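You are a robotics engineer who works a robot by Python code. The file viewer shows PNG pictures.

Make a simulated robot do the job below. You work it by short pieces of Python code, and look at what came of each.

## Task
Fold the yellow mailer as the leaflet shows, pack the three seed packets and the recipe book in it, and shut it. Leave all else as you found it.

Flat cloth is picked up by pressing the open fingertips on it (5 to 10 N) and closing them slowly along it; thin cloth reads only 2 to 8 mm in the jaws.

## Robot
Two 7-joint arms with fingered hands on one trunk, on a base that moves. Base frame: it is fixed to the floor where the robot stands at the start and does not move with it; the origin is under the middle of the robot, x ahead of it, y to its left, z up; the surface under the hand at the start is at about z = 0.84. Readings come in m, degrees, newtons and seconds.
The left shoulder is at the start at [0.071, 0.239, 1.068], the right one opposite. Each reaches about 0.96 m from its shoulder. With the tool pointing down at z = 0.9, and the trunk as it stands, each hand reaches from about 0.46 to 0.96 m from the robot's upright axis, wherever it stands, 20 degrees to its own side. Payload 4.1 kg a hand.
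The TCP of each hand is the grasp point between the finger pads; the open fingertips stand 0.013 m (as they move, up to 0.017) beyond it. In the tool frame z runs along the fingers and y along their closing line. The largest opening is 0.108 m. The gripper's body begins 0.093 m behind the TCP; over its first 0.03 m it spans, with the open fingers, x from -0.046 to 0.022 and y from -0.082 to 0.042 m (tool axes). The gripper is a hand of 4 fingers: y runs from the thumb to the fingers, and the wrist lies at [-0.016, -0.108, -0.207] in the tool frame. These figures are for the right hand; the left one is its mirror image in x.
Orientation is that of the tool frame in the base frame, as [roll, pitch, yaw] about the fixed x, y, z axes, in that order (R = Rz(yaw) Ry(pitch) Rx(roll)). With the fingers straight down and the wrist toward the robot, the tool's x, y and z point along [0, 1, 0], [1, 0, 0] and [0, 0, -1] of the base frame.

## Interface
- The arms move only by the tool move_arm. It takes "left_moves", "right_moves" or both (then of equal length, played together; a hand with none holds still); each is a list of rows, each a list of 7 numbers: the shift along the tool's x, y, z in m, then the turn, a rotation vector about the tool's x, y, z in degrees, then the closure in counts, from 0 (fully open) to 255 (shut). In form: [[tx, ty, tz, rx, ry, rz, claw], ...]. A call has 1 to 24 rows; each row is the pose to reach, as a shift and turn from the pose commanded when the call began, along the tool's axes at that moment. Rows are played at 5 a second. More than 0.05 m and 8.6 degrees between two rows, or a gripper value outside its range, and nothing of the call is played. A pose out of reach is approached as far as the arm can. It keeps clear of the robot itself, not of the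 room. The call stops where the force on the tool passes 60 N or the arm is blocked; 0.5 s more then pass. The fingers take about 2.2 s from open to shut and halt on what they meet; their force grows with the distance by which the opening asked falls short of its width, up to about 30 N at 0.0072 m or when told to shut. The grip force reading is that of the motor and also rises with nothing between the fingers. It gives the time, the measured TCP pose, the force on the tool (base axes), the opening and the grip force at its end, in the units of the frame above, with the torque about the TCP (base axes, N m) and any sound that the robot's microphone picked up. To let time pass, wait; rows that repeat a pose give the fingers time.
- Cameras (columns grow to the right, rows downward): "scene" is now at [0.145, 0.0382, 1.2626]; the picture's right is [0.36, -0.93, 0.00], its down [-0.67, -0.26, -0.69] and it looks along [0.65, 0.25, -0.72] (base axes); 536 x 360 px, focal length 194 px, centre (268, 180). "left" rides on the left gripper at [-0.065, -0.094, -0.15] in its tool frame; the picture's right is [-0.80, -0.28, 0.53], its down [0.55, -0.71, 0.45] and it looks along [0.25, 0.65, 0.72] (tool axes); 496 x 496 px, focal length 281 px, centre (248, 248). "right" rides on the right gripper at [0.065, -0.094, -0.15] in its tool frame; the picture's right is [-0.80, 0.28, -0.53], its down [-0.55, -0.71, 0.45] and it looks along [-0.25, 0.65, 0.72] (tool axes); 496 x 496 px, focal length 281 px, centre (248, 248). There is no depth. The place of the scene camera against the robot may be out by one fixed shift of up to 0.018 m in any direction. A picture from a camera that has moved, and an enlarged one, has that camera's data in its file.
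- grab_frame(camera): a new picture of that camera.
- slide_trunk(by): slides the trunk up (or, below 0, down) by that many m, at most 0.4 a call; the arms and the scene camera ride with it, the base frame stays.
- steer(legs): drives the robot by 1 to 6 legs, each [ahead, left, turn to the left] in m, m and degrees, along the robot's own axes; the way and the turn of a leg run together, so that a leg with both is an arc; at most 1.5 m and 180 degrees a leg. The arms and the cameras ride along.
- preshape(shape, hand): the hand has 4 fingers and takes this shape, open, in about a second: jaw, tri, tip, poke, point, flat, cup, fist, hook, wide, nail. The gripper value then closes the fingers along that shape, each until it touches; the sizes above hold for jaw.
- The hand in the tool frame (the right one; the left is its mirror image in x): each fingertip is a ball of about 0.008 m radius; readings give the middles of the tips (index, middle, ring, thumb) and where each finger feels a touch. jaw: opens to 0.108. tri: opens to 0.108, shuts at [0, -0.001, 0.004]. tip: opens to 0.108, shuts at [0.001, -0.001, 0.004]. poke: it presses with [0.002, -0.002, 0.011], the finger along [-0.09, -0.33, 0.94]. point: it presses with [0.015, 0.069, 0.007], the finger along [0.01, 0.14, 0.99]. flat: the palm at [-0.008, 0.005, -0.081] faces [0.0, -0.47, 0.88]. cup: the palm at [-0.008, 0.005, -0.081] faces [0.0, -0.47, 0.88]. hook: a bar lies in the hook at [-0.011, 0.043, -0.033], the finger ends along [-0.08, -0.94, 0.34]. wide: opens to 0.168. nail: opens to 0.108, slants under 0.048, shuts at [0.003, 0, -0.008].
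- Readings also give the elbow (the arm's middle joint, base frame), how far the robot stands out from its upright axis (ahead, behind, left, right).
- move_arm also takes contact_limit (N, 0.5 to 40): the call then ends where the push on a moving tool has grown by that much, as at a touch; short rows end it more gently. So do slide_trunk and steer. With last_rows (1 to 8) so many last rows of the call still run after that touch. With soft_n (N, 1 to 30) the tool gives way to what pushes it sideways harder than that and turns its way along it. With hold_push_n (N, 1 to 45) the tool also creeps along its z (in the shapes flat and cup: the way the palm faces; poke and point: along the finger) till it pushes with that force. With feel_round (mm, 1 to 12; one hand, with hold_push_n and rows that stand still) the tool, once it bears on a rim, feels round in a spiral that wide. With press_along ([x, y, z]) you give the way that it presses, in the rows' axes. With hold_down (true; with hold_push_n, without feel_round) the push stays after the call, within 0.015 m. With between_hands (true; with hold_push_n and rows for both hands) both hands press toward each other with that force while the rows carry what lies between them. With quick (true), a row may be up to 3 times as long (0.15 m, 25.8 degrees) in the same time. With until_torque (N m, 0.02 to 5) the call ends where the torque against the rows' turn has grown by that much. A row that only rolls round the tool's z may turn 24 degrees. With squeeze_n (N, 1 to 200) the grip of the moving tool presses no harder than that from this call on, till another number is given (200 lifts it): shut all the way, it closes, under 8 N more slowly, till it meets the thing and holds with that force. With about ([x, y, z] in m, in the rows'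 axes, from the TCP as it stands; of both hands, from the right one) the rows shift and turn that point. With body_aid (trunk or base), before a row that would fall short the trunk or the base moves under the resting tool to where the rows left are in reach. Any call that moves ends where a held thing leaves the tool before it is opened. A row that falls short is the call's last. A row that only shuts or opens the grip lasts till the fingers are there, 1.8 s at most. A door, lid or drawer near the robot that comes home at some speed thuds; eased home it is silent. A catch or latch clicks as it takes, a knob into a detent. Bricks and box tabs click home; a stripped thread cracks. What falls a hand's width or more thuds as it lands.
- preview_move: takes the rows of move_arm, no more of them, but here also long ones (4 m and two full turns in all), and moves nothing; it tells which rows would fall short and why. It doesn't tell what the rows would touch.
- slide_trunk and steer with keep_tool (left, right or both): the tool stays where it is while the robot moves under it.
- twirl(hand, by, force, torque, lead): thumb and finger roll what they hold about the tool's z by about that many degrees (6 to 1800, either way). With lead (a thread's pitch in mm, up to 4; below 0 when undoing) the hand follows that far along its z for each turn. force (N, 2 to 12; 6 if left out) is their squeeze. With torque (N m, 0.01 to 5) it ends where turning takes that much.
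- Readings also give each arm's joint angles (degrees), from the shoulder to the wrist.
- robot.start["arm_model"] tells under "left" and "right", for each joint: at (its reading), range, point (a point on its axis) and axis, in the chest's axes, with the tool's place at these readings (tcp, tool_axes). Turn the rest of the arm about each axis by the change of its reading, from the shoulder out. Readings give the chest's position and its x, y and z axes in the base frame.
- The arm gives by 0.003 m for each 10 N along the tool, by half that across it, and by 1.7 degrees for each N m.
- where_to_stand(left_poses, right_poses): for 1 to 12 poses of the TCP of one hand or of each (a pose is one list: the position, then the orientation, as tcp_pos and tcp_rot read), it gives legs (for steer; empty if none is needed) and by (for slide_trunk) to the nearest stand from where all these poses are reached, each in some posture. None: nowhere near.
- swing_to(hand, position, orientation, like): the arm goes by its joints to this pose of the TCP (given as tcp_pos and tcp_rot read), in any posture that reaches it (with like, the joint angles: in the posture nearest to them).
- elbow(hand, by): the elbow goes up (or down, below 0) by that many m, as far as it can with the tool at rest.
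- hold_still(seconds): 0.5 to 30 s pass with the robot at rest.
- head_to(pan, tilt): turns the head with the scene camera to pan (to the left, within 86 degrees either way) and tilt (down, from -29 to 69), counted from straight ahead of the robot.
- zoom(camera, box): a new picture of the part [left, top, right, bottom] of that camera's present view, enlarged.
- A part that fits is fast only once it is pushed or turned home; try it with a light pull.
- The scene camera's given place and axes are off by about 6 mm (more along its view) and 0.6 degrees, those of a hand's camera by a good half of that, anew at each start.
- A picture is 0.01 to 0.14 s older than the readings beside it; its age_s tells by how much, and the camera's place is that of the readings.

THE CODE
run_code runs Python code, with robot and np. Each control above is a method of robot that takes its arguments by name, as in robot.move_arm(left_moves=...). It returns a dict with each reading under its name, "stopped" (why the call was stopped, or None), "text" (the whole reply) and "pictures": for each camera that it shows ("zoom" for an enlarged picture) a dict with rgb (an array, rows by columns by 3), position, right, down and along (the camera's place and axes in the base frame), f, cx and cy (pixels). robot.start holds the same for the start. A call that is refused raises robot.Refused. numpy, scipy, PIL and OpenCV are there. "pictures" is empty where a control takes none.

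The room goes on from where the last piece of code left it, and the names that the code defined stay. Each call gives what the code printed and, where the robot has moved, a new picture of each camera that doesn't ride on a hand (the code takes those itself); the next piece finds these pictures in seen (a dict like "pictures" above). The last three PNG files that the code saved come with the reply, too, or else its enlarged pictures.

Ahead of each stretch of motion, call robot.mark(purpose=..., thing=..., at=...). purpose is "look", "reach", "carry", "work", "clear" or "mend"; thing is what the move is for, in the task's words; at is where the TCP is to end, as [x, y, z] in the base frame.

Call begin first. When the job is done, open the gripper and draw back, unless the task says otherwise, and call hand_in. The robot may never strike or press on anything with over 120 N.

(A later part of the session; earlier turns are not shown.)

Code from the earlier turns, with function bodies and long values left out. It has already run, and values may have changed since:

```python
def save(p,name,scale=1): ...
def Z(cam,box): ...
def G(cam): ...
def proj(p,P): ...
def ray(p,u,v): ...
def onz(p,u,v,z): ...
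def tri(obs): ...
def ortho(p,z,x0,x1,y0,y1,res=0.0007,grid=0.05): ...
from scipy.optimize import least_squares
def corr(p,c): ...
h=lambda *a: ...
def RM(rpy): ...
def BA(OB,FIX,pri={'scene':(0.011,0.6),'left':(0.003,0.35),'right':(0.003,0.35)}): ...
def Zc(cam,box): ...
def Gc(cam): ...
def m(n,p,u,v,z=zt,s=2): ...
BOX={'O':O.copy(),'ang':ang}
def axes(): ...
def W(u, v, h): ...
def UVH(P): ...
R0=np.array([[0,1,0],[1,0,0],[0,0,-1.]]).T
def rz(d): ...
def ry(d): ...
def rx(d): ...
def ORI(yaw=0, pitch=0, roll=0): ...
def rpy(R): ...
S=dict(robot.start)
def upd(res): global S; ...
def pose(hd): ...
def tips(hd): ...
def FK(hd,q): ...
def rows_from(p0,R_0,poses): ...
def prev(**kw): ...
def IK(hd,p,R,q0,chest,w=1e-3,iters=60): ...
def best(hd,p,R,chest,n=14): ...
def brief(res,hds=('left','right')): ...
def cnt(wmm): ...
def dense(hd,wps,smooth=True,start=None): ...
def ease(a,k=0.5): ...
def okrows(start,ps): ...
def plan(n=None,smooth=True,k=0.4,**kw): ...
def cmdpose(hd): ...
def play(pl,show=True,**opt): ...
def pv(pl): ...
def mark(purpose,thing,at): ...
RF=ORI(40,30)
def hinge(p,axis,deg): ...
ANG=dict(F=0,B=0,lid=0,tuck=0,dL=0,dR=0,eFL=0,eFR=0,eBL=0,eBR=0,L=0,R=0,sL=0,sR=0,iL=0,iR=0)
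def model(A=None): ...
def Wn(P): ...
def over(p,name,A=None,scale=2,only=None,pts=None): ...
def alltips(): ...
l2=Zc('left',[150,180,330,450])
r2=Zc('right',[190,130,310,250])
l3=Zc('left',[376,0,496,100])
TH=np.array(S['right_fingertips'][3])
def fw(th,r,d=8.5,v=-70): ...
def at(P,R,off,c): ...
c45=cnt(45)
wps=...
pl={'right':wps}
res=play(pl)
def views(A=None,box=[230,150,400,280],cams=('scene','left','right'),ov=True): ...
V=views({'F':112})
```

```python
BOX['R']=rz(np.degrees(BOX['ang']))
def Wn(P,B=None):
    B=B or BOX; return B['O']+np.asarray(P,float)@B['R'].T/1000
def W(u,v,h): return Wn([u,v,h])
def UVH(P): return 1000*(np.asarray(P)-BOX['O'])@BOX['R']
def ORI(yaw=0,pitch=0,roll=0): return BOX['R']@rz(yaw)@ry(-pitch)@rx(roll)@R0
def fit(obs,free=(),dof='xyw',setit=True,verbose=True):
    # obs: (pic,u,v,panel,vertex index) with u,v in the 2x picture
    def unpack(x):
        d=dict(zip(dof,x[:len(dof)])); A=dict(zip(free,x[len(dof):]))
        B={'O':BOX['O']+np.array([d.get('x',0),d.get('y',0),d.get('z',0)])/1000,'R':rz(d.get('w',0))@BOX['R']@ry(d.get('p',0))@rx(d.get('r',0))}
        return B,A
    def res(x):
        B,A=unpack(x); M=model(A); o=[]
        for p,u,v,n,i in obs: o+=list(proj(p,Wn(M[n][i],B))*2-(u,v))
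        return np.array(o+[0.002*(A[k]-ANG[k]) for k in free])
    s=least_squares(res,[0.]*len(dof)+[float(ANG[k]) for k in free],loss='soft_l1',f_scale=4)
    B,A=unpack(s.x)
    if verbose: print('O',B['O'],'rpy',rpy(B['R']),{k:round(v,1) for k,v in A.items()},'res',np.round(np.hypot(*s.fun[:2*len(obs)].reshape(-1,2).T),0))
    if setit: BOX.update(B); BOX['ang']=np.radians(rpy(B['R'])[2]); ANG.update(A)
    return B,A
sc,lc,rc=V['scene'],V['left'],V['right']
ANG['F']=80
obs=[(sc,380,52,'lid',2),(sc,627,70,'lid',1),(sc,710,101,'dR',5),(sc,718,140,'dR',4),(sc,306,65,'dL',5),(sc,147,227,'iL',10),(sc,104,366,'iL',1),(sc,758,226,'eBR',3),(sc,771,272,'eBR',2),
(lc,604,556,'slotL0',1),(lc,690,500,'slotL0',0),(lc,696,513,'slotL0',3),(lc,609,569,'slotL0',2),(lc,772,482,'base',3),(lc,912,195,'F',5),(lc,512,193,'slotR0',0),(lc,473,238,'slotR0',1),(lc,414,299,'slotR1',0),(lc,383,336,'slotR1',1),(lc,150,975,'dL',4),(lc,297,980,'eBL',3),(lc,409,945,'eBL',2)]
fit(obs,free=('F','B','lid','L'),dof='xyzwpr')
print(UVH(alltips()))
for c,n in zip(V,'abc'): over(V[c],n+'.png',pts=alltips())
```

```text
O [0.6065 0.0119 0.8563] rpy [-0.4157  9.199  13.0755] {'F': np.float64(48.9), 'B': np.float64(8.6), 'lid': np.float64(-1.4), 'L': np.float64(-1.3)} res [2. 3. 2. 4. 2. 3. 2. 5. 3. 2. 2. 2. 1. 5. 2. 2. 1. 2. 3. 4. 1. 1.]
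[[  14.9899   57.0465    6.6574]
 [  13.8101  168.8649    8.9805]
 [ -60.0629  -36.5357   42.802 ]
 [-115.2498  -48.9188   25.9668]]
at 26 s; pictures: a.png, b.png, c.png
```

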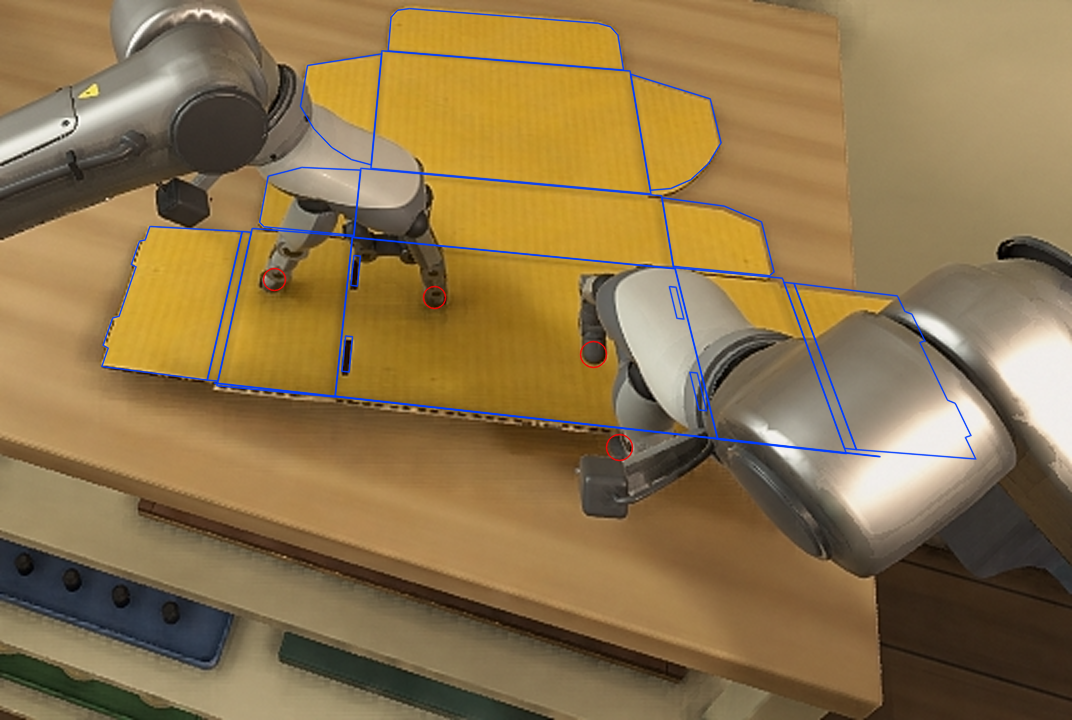

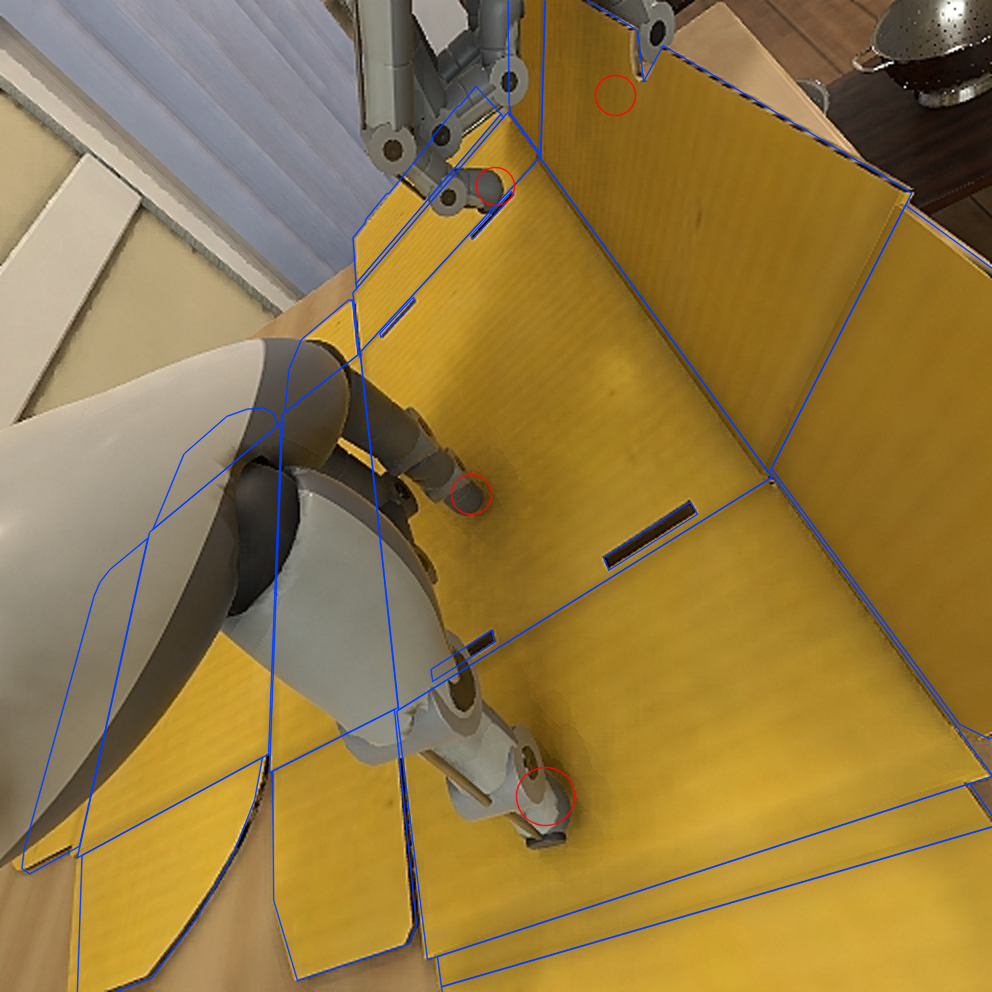

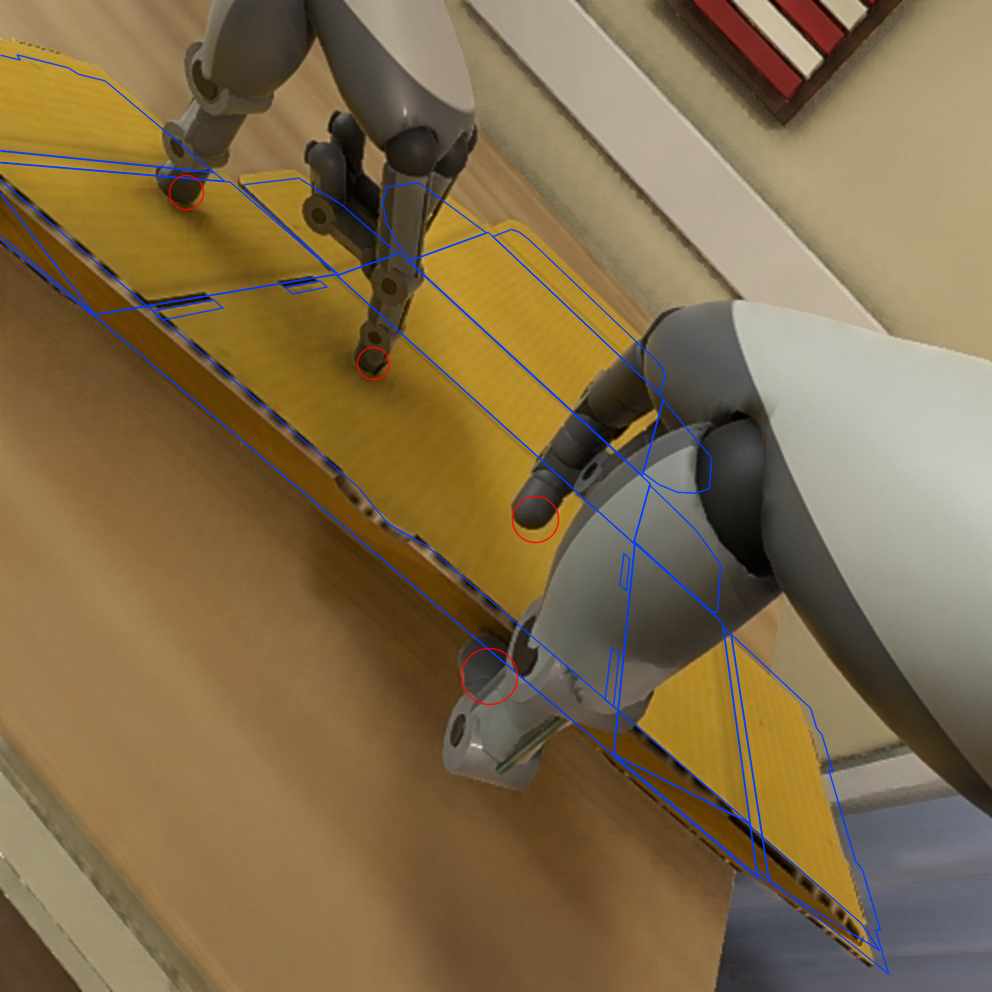

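```python
mark('mend','yellow mailer: press the floor flat again',pose('left')[0]-[0,0,0.012])
res=upd(robot.move_arm(left_moves=[[0,0,0,0,0,0,0]]*6,hold_push_n=20,hold_down=True)); brief(res)
V=views(box=[230,150,400,280],ov=False)
```

```text
t 28.0 stopped: None
left uvh [ 11.2 110.5   4.4] rpy [178.7, -0.3, 17.7] F [2.3, 1.9, 13.7] T [-0.61, -0.2, 0.26] w 0.099 g 0.1 q [32, 38, -38, 106, 64, -67, -22]
   tips [[16.1, 57.3, 1.5], [11.8, 116.2, 55.9], [27.1, 122.5, 67.7], [14.2, 171.6, 1.5]]
right uvh [-84.3 -39.9  27. ] rpy [172.1, 0.2, 114.3] F [-2.8, -1.5, -4.7] T [0.08, -0.14, -0.01] w 0.046 g 0.0 q [30, 33, -37, 118, -156, 76, -147]
   tips [[-58.9, -34.7, 43.3], [-101.4, -52.5, 75.3], [-102.9, -69.8, 82.3], [-116.0, -46.5, 26.8]]
  > left_mean force: [2.53, 1.3, 14.6]
  > left_still pressing with: 20
  > left_touch: [[-0.0031, 0.0589, 0.0115], -, -, [0.0074, -0.0621, 0.0083]]
  > right_mean force: [-2.67, -1.76, -4.73]
  > right_touch: [-, -, -, [-0.0024, -0.0247, -0.0114]]
  > left joints allow a turn about the tool's z of: [180.0, -130.0]
at 30 s; pictures: scene, a.png, b.png, c.png
```

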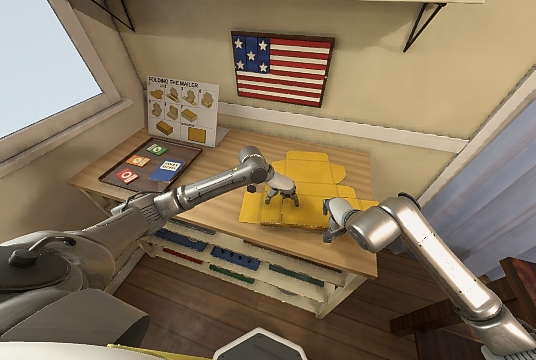

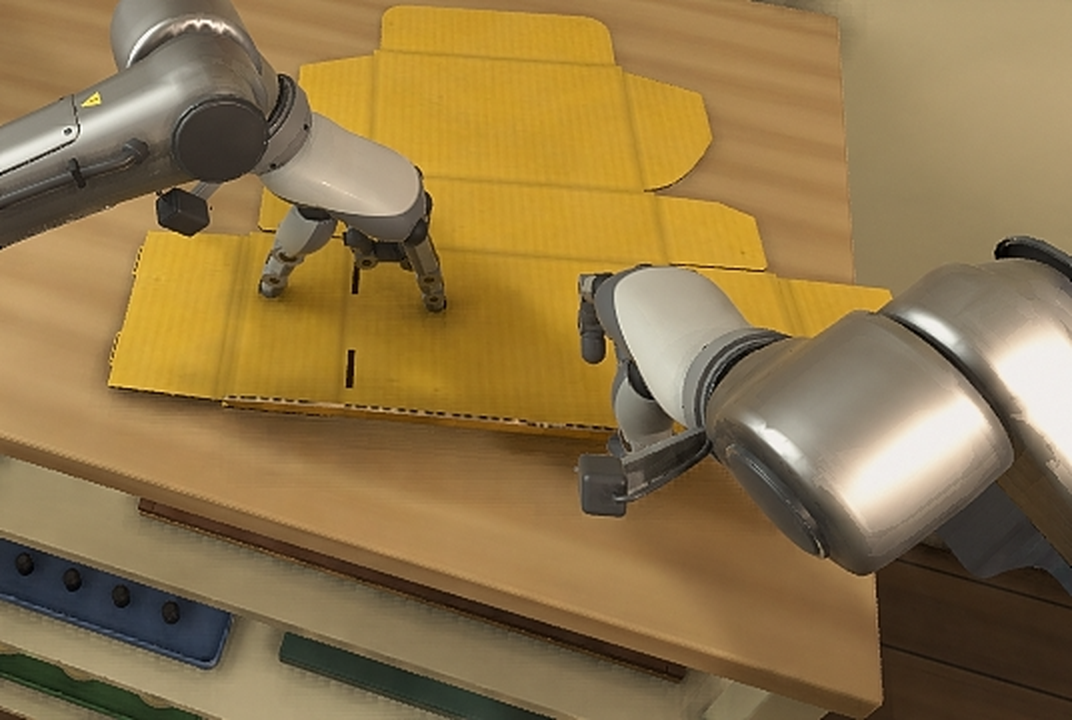

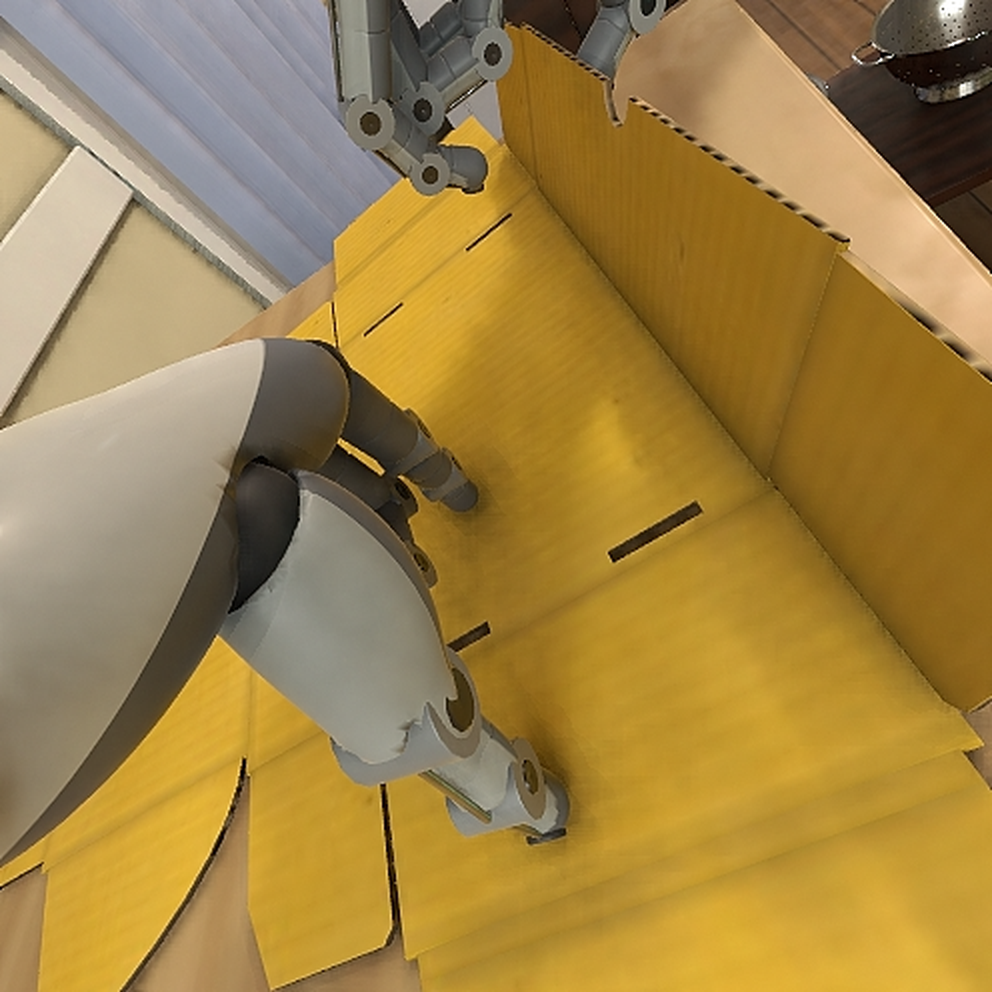

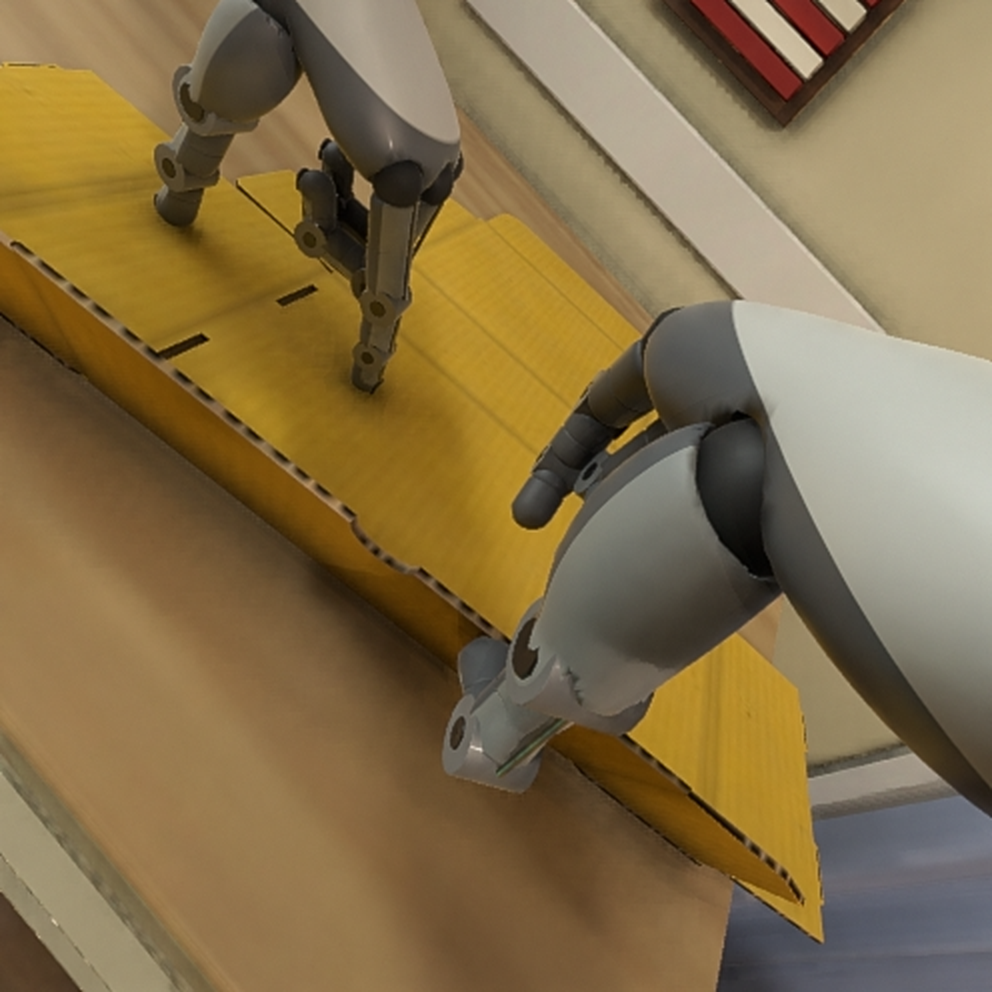

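```python
V=views(box=[230,150,400,280],ov=False)
sc,lc,rc=V['scene'],V['left'],V['right']
obs=[(sc,374,51,'lid',2),(sc,620,66,'lid',1),(sc,703,94,'dR',5),(sc,712,134,'dR',4),(sc,301,66,'dL',5),(sc,148,231,'iL',10),(sc,107,386,'iL',1),(sc,753,217,'eBR',3),(sc,766,266,'eBR',2),(sc,889,290,'iR',10),
(lc,608,552,'slotL0',1),(lc,697,501,'slotL0',0),(lc,703,513,'slotL0',3),(lc,614,563,'slotL0',2),(lc,774,484,'base',3),(lc,848,243,'F',5),(lc,511,213,'slotR0',0),(lc,466,251,'slotR0',1),(lc,402,303,'slotR1',0),(lc,364,336,'slotR1',1),(lc,273,990,'eBL',3),(lc,391,942,'eBL',2),(lc,472,116,'iR',1)]
fit(obs,free=('F','B','lid','L'),dof='xyzwpr')
print(UVH(alltips()))
res=upd(robot.hold_still(seconds=0.5)); brief(res)
```

```text
O [0.6096 0.0095 0.8432] rpy [-0.2573  0.9088 15.0356] {'F': np.float64(65.4), 'B': np.float64(1.5), 'lid': np.float64(-2.6), 'L': np.float64(1.4)} res [1. 1. 3. 2. 1. 4. 5. 5. 5. 5. 1. 2. 1. 2. 2. 3. 3. 3. 4. 3. 1. 3. 3.]
[[  15.4693   59.8005   12.1719]
 [  17.3682  174.1292   12.1639]
 [ -55.7134  -29.7546   64.53  ]
 [-114.9764  -39.6325   56.5038]]
t 33.9 stopped: None
left uvh [ 12.6 113.3  11.1] rpy [179.0, -0.4, 17.7] F [1.6, 2.4, 21.3] T [-0.42, -0.12, 0.37] w 0.097 g 0.1 q [32, 38, -39, 106, 64, -67, -22]
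   tips [[15.5, 59.2, 5.8], [20.7, 118.6, 62.0], [37.8, 124.3, 71.5], [16.6, 174.2, 8.3]]
right uvh [-84.  -33.5  52.8] rpy [172.0, 0.2, 114.3] F [-2.6, -0.6, -3.2] T [0.02, -0.06, -0.02] w 0.0458 g 0.2 q [30, 33, -37, 118, -156, 76, -147]
   tips [[-56.3, -29.2, 65.3], [-94.4, -45.7, 103.0], [-95.5, -63.0, 110.2], [-113.8, -39.3, 57.2]]
  > left_mean force: [1.28, 1.93, 20.12]
  > left_still pressing with: 20
  > left_touch: [[-0.0022, 0.0606, 0.0106], -, -, [0.0053, -0.0658, 0.0085]]
  > right_mean force: [-2.62, -0.76, -2.64]
  > right_touch: [-, -, -, [-0.0016, -0.0238, -0.0115]]
at 34 s; pictures: scene, a.png, b.png, c.png
```

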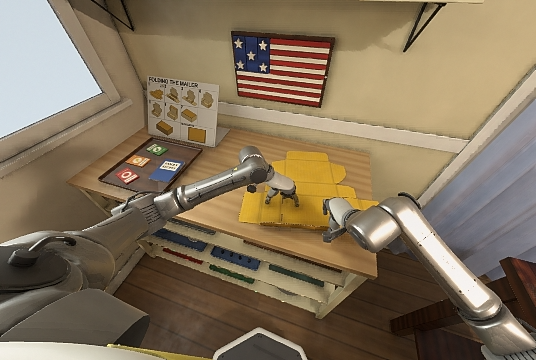

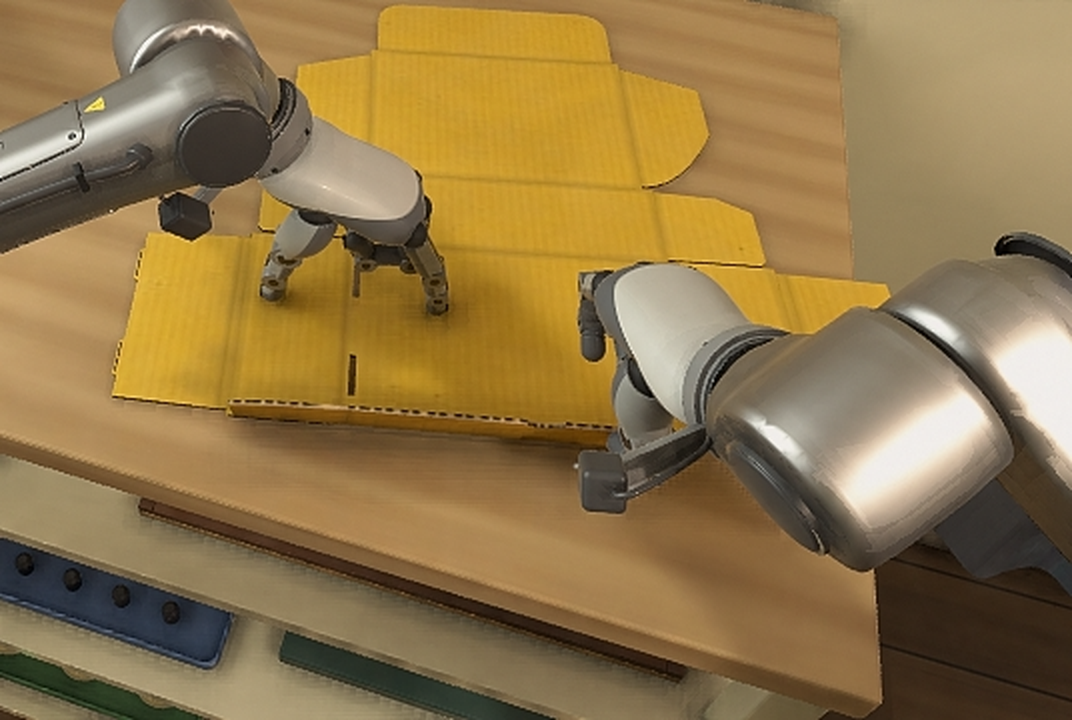

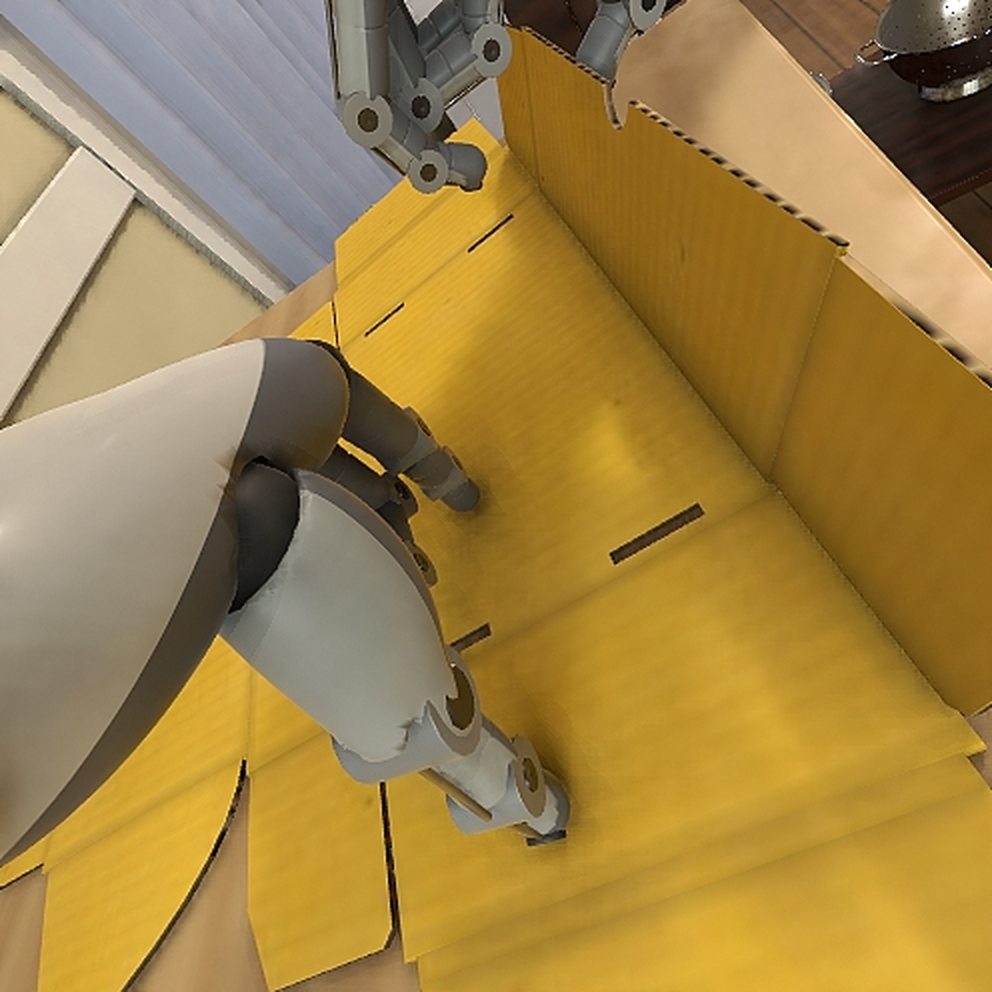

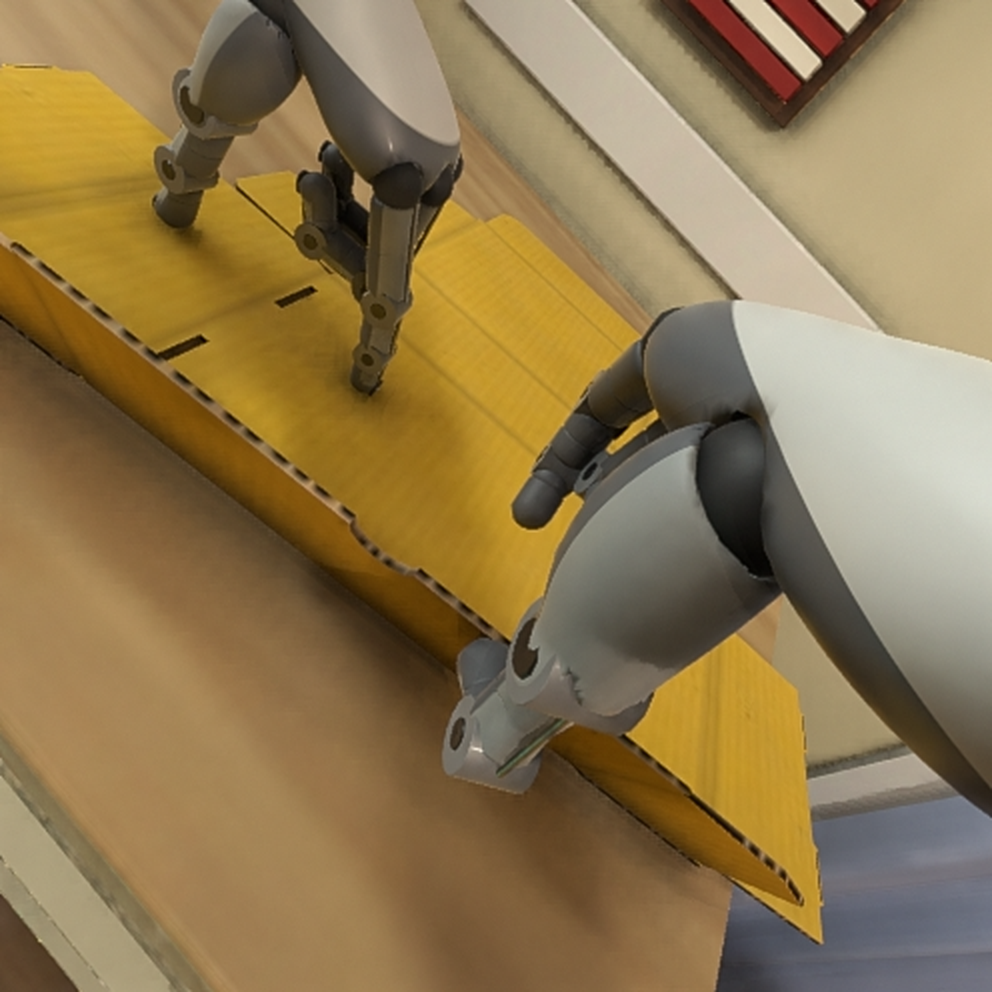

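```python
BOX['O'][2]=0.8415; BOX['R']=rz(np.degrees(BOX['ang'])); ANG.update(B=0,lid=0,L=0)
obs[:10]=[(sc,371,50,'lid',2),(sc,617,64,'lid',1),(sc,699,92,'dR',5),(sc,709,132,'dR',4),(sc,298,66,'dL',5),(sc,148,233,'iL',10),(sc,112,396,'iL',1),(sc,751,213,'eBR',3),(sc,765,262,'eBR',2),(sc,887,285,'iR',10)]
obs[10:]=[(lc,610,554,'slotL0',1),(lc,699,503,'slotL0',0),(lc,705,515,'slotL0',3),(lc,616,565,'slotL0',2),(lc,776,487,'base',3),(lc,848,247,'F',5),(lc,513,215,'slotR0',0),(lc,468,253,'slotR0',1),(lc,403,304,'slotR1',0),(lc,365,337,'slotR1',1),(lc,391,943,'eBL',2),(lc,474,118,'iR',1)]
fit(obs,free=('F',),dof='xyw')
print(UVH(alltips()))
Rn=pose('right')[1]
wps=[at(fw(th,r,v=-39),Rn,TH,c45) for th,r in [(72,65),(80,64),(89,63),(98,63),(106,63),(112,63),(116,63)]]
pl={'right':wps}; print(okrows(pose('right'),wps), UVH(wps[0][0]),UVH(pose('right')[0])); pv(pl)
```

```text
O [0.61   0.0096 0.8415] rpy [ 0.      0.     15.4462] {'F': np.float64(66.3)} res [3. 3. 3. 3. 2. 2. 1. 3. 4. 2. 1. 1. 1. 1. 4. 2. 5. 4. 5. 4. 4. 3.]
[[  15.5839   59.1373    6.9466]
 [  17.5489  174.1541    8.8878]
 [ -55.8681  -28.4777   67.9423]
 [-113.5396  -38.1947   60.8368]]
True [-76.4458 -33.0691  53.961 ] [-83.755  -32.6618  55.9   ]
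rows 7
every row is in reach
right fingertips at the last pose, as now bent (base frame): [[0.618, -0.019, 0.909], [0.586, -0.044, 0.947], [0.589, -0.061, 0.955], [0.564, -0.044, 0.902]]
at 36 s; pictures: scene
```

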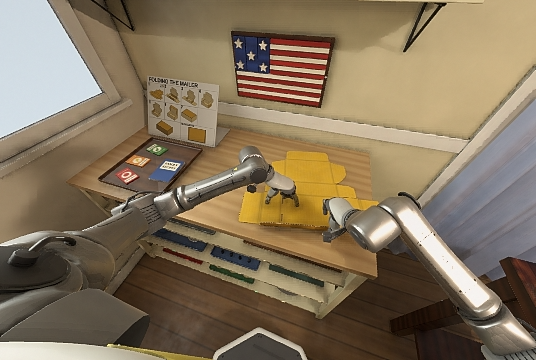

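```python
mark('work','yellow mailer: fold the front wall up',wps[-1][0])
res=play(pl); brief(res,('left',))
lmax=Gc('left'); over(lmax,'a.png',{'F':116},pts=alltips())
wps=[at(fw(th,64,v=-39),Rn,TH,c45) for th in (108,98,88,78)]
mark('clear','yellow mailer: ease off the front wall',wps[-1][0])
res=play({'right':wps})
l4=Gc('left'); over(l4,'b.png',{'F':90},pts=alltips()); over(Zc('scene',[230,150,400,280]),'c.png',{'F':90})
```

```text
t 38.0 stopped: None
right uvh [-27.8 -34.4  55.8] rpy [172.1, 0.2, 114.2] F [-4.8, -0.2, 0.4] T [0.01, 0.03, -0.07] w 0.0467 g 0.1 q [38, 33, -42, 108, -153, 71, -144]
   tips [[0.1, -30.3, 67.8], [-37.5, -46.3, 106.3], [-38.6, -63.5, 113.6], [-59.1, -40.3, 60.5]]
  > left_still pressing with: 20
  > left_touch: [[-0.0028, 0.0604, 0.0108], -, -, [0.0046, -0.0662, 0.0083]]
  > right_touch: [-, -, -, [-0.0067, -0.027, 0.0001]]
  > right joints allow a turn about the tool's z of: [350.0, -30.0]
t 38.0 stopped: None
left uvh [ 13.2 113.3  12. ] rpy [179.0, -0.4, 17.7] F [1.6, 0.8, 19.4] T [-0.44, -0.14, 0.34] w 0.097 g 0.2 q [32, 38, -39, 106, 64, -67, -22]
   tips [[15.6, 59.1, 6.9], [22.2, 118.7, 62.8], [39.4, 124.4, 72.0], [17.5, 174.2, 8.9]]
  > left_still pressing with: 20
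  > left_touch: [[-0.0028, 0.0604, 0.0108], -, -, [0.0046, -0.0662, 0.0083]]
  > right_touch: [-, -, -, [-0.0067, -0.027, 0.0001]]
  > right joints allow a turn about the tool's z of: [350.0, -30.0]
t 39.4 stopped: None
right uvh [-69.1 -31.   56.1] rpy [172.1, 0.4, 114.3] F [-2.1, -0.7, 0.7] T [0.02, -0.01, 0.0] w 0.0438 g 0.0 q [36, 36, -42, 116, -154, 74, -141]
   tips [[-41.2, -26.8, 68.1], [-78.7, -42.7, 106.6], [-79.8, -59.9, 114.0], [-99.1, -36.9, 61.2]]
  > left_still pressing with: 20
  > left_touch: [[-0.0027, 0.0603, 0.0118], -, -, [0.0046, -0.0662, 0.0092]]
  > right_touch: [-, -, -, [-0.0013, -0.0212, -0.009]]
  > right joints allow a turn about the tool's z of: [350.0, -30.0]
at 40 s; pictures: scene, a.png, b.png, c.png
```

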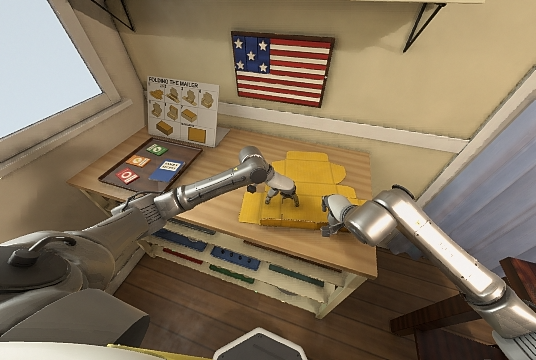

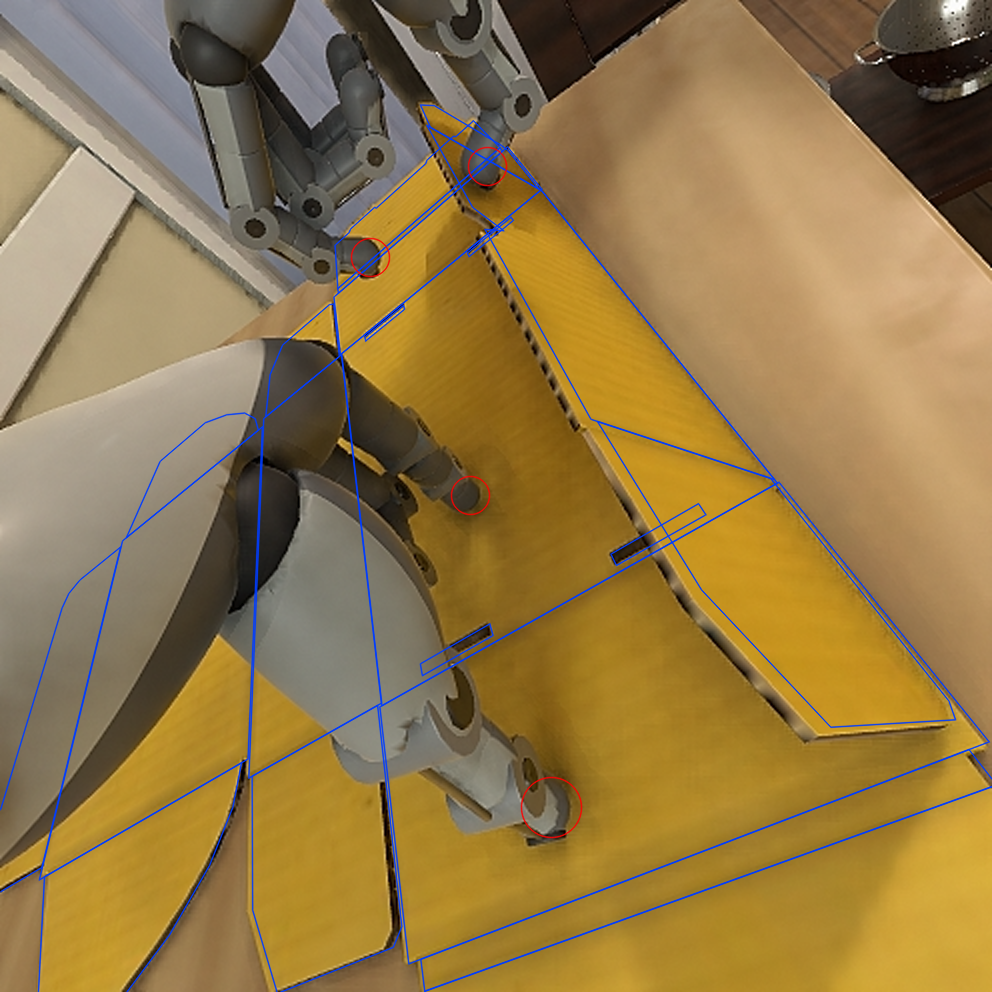

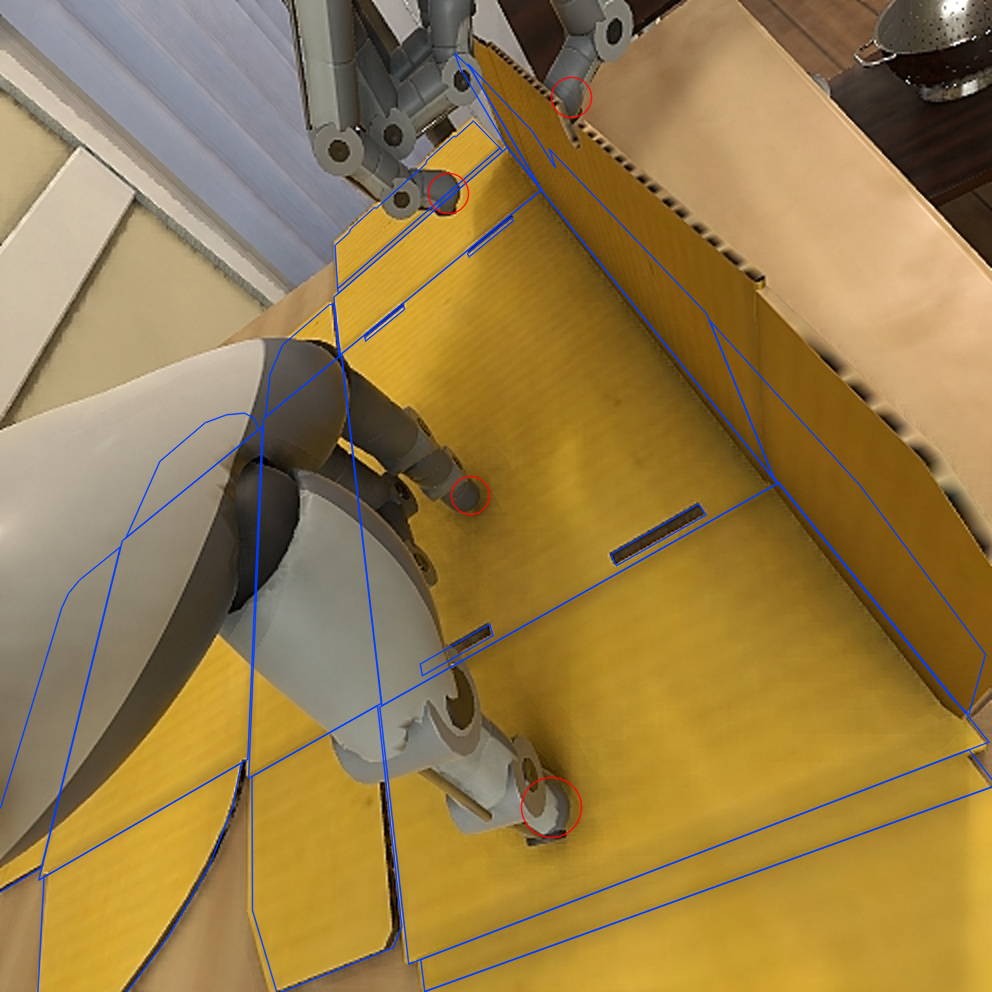

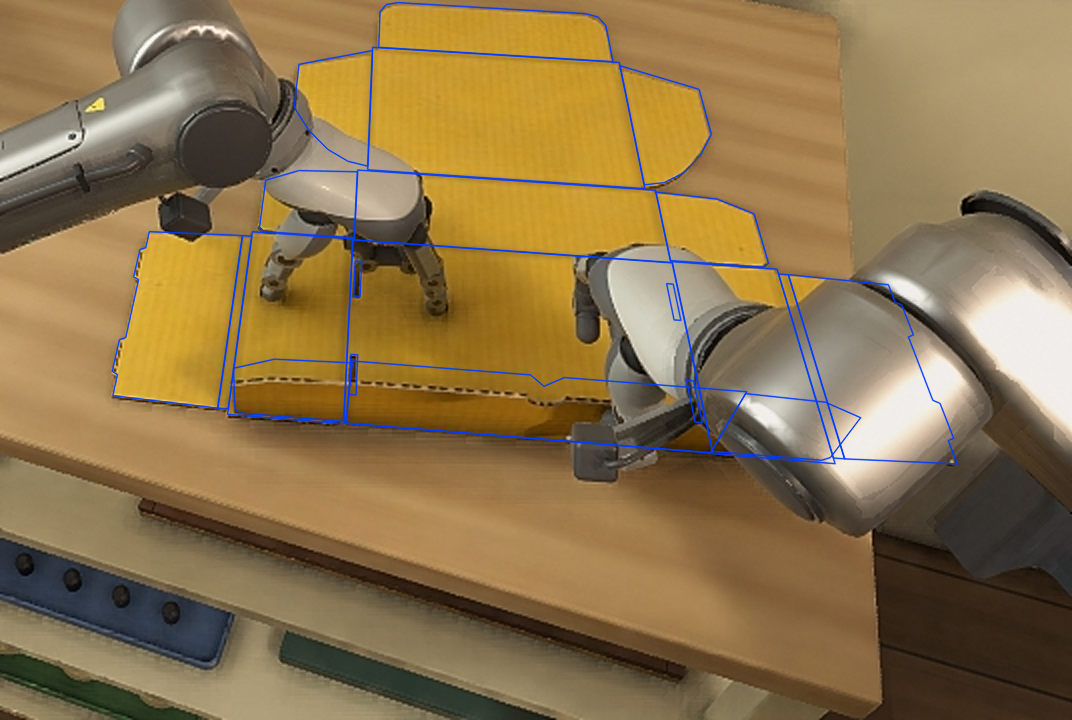

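```python
for i in range(2):
    res=upd(robot.hold_still(seconds=1.5)); print(res['t'],[l for l in res['text'].split('\n') if 'mean' in l])
print(res.keys())
```

```text
43.6 ['left_mean force: [1.64, 1.7, 19.9]', 'right_mean force: [-1.46, -0.29, -0.56]']
45.2 ['left_mean force: [1.46, 1.57, 19.92]', 'right_mean force: [-1.51, -0.23, -0.23]']
dict_keys(['stopped', 'text', 't', 'left_tcp_pos', 'left_tcp_rot', 'left_wrist_force', 'left_mean force', 'left_still pressing with', 'left_torque', 'left_width', 'left_grasp_force', 'left_shape', 'left_fingertips', 'left_touch', 'left_joint angles', 'left_elbow', 'right_tcp_pos', 'right_tcp_rot', 'right_wrist_force', 'right_mean force', 'right_torque', 'right_width', 'right_grasp_force', 'right_shape', 'right_fingertips', 'right_touch', 'right_joint angles', 'right_elbow', 'trunk travel left (down, up)', 'robot x, y, heading', 'stands out', 'chest position', 'chest axes', 'head pan, tilt', 'pictures'])
at 45 s; pictures: scene
```

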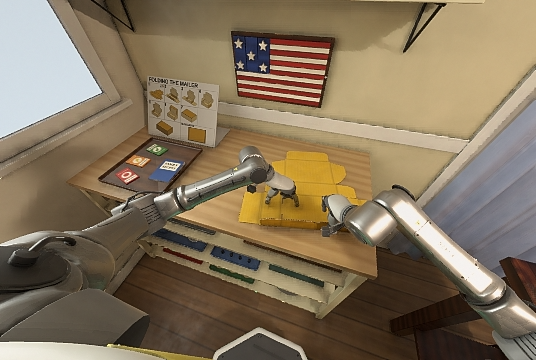

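```python
wps=[at(fw(th,62,d=d,v=-39),Rn,TH,c45) for th,d in [(88,8.5),(102,9),(116,10),(128,10.5),(138,11),(145,11),(149,11)]]
mark('work','yellow mailer: break the front crease',wps[-1][0])
res=play({'right':wps})
lmax=Gc('left'); over(lmax,'a.png',{'F':149},pts=alltips())
wps=[at(fw(th,63,d=d,v=-39),Rn,TH,c45) for th,d in [(140,11),(125,11),(108,10),(92,10),(82,12)]]
mark('clear','yellow mailer: ease off the front wall',wps[-1][0])
res=play({'right':wps})
l4=Gc('left'); over(l4,'b.png',{'F':88},pts=alltips()); s4=Zc('scene',[230,150,400,280]); over(s4,'c.png',{'F':88})
```

```text
t 47.2 stopped: None
right uvh [ -4.9 -33.9  41.6] rpy [172.7, 0.3, 114.2] F [-12.0, -3.0, 12.1] T [-0.26, 0.34, -0.16] w 0.0469 g 0.1 q [41, 32, -44, 101, -152, 67, -145]
   tips [[23.1, -29.7, 53.3], [-14.1, -45.6, 92.2], [-15.1, -62.8, 99.6], [-40.4, -41.7, 47.3]]
  > left_still pressing with: 20
  > left_touch: [[-0.0028, 0.06, 0.011], -, -, [0.0044, -0.0666, 0.0096]]
  > right_touch: [-, -, -, [-0.0083, -0.0304, -0.0007]]
  > right joints allow a turn about the tool's z of: [350.0, -30.0]
t 49.4 stopped: None
right uvh [-66.5 -34.1  49.4] rpy [171.2, -0.1, 114.7] F [0.1, -0.1, 0.0] T [0.01, -0.01, 0.02] w 0.0457 g 0.2 q [36, 37, -44, 115, -155, 71, -140]
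   tips [[-38.8, -29.8, 61.8], [-76.8, -46.4, 99.6], [-77.9, -63.7, 106.8], [-98.2, -41.2, 53.7]]
  > left_still pressing with: 20
  > left_touch: [[-0.0031, 0.0596, 0.0114], -, -, [0.0053, -0.0663, 0.008]]
  > right_touch: [-, -, -, [-0.0027, -0.0233, -0.0085]]
  > right joints allow a turn about the tool's z of: [350.0, -30.0]
at 50 s; pictures: scene, a.png, b.png, c.png
```

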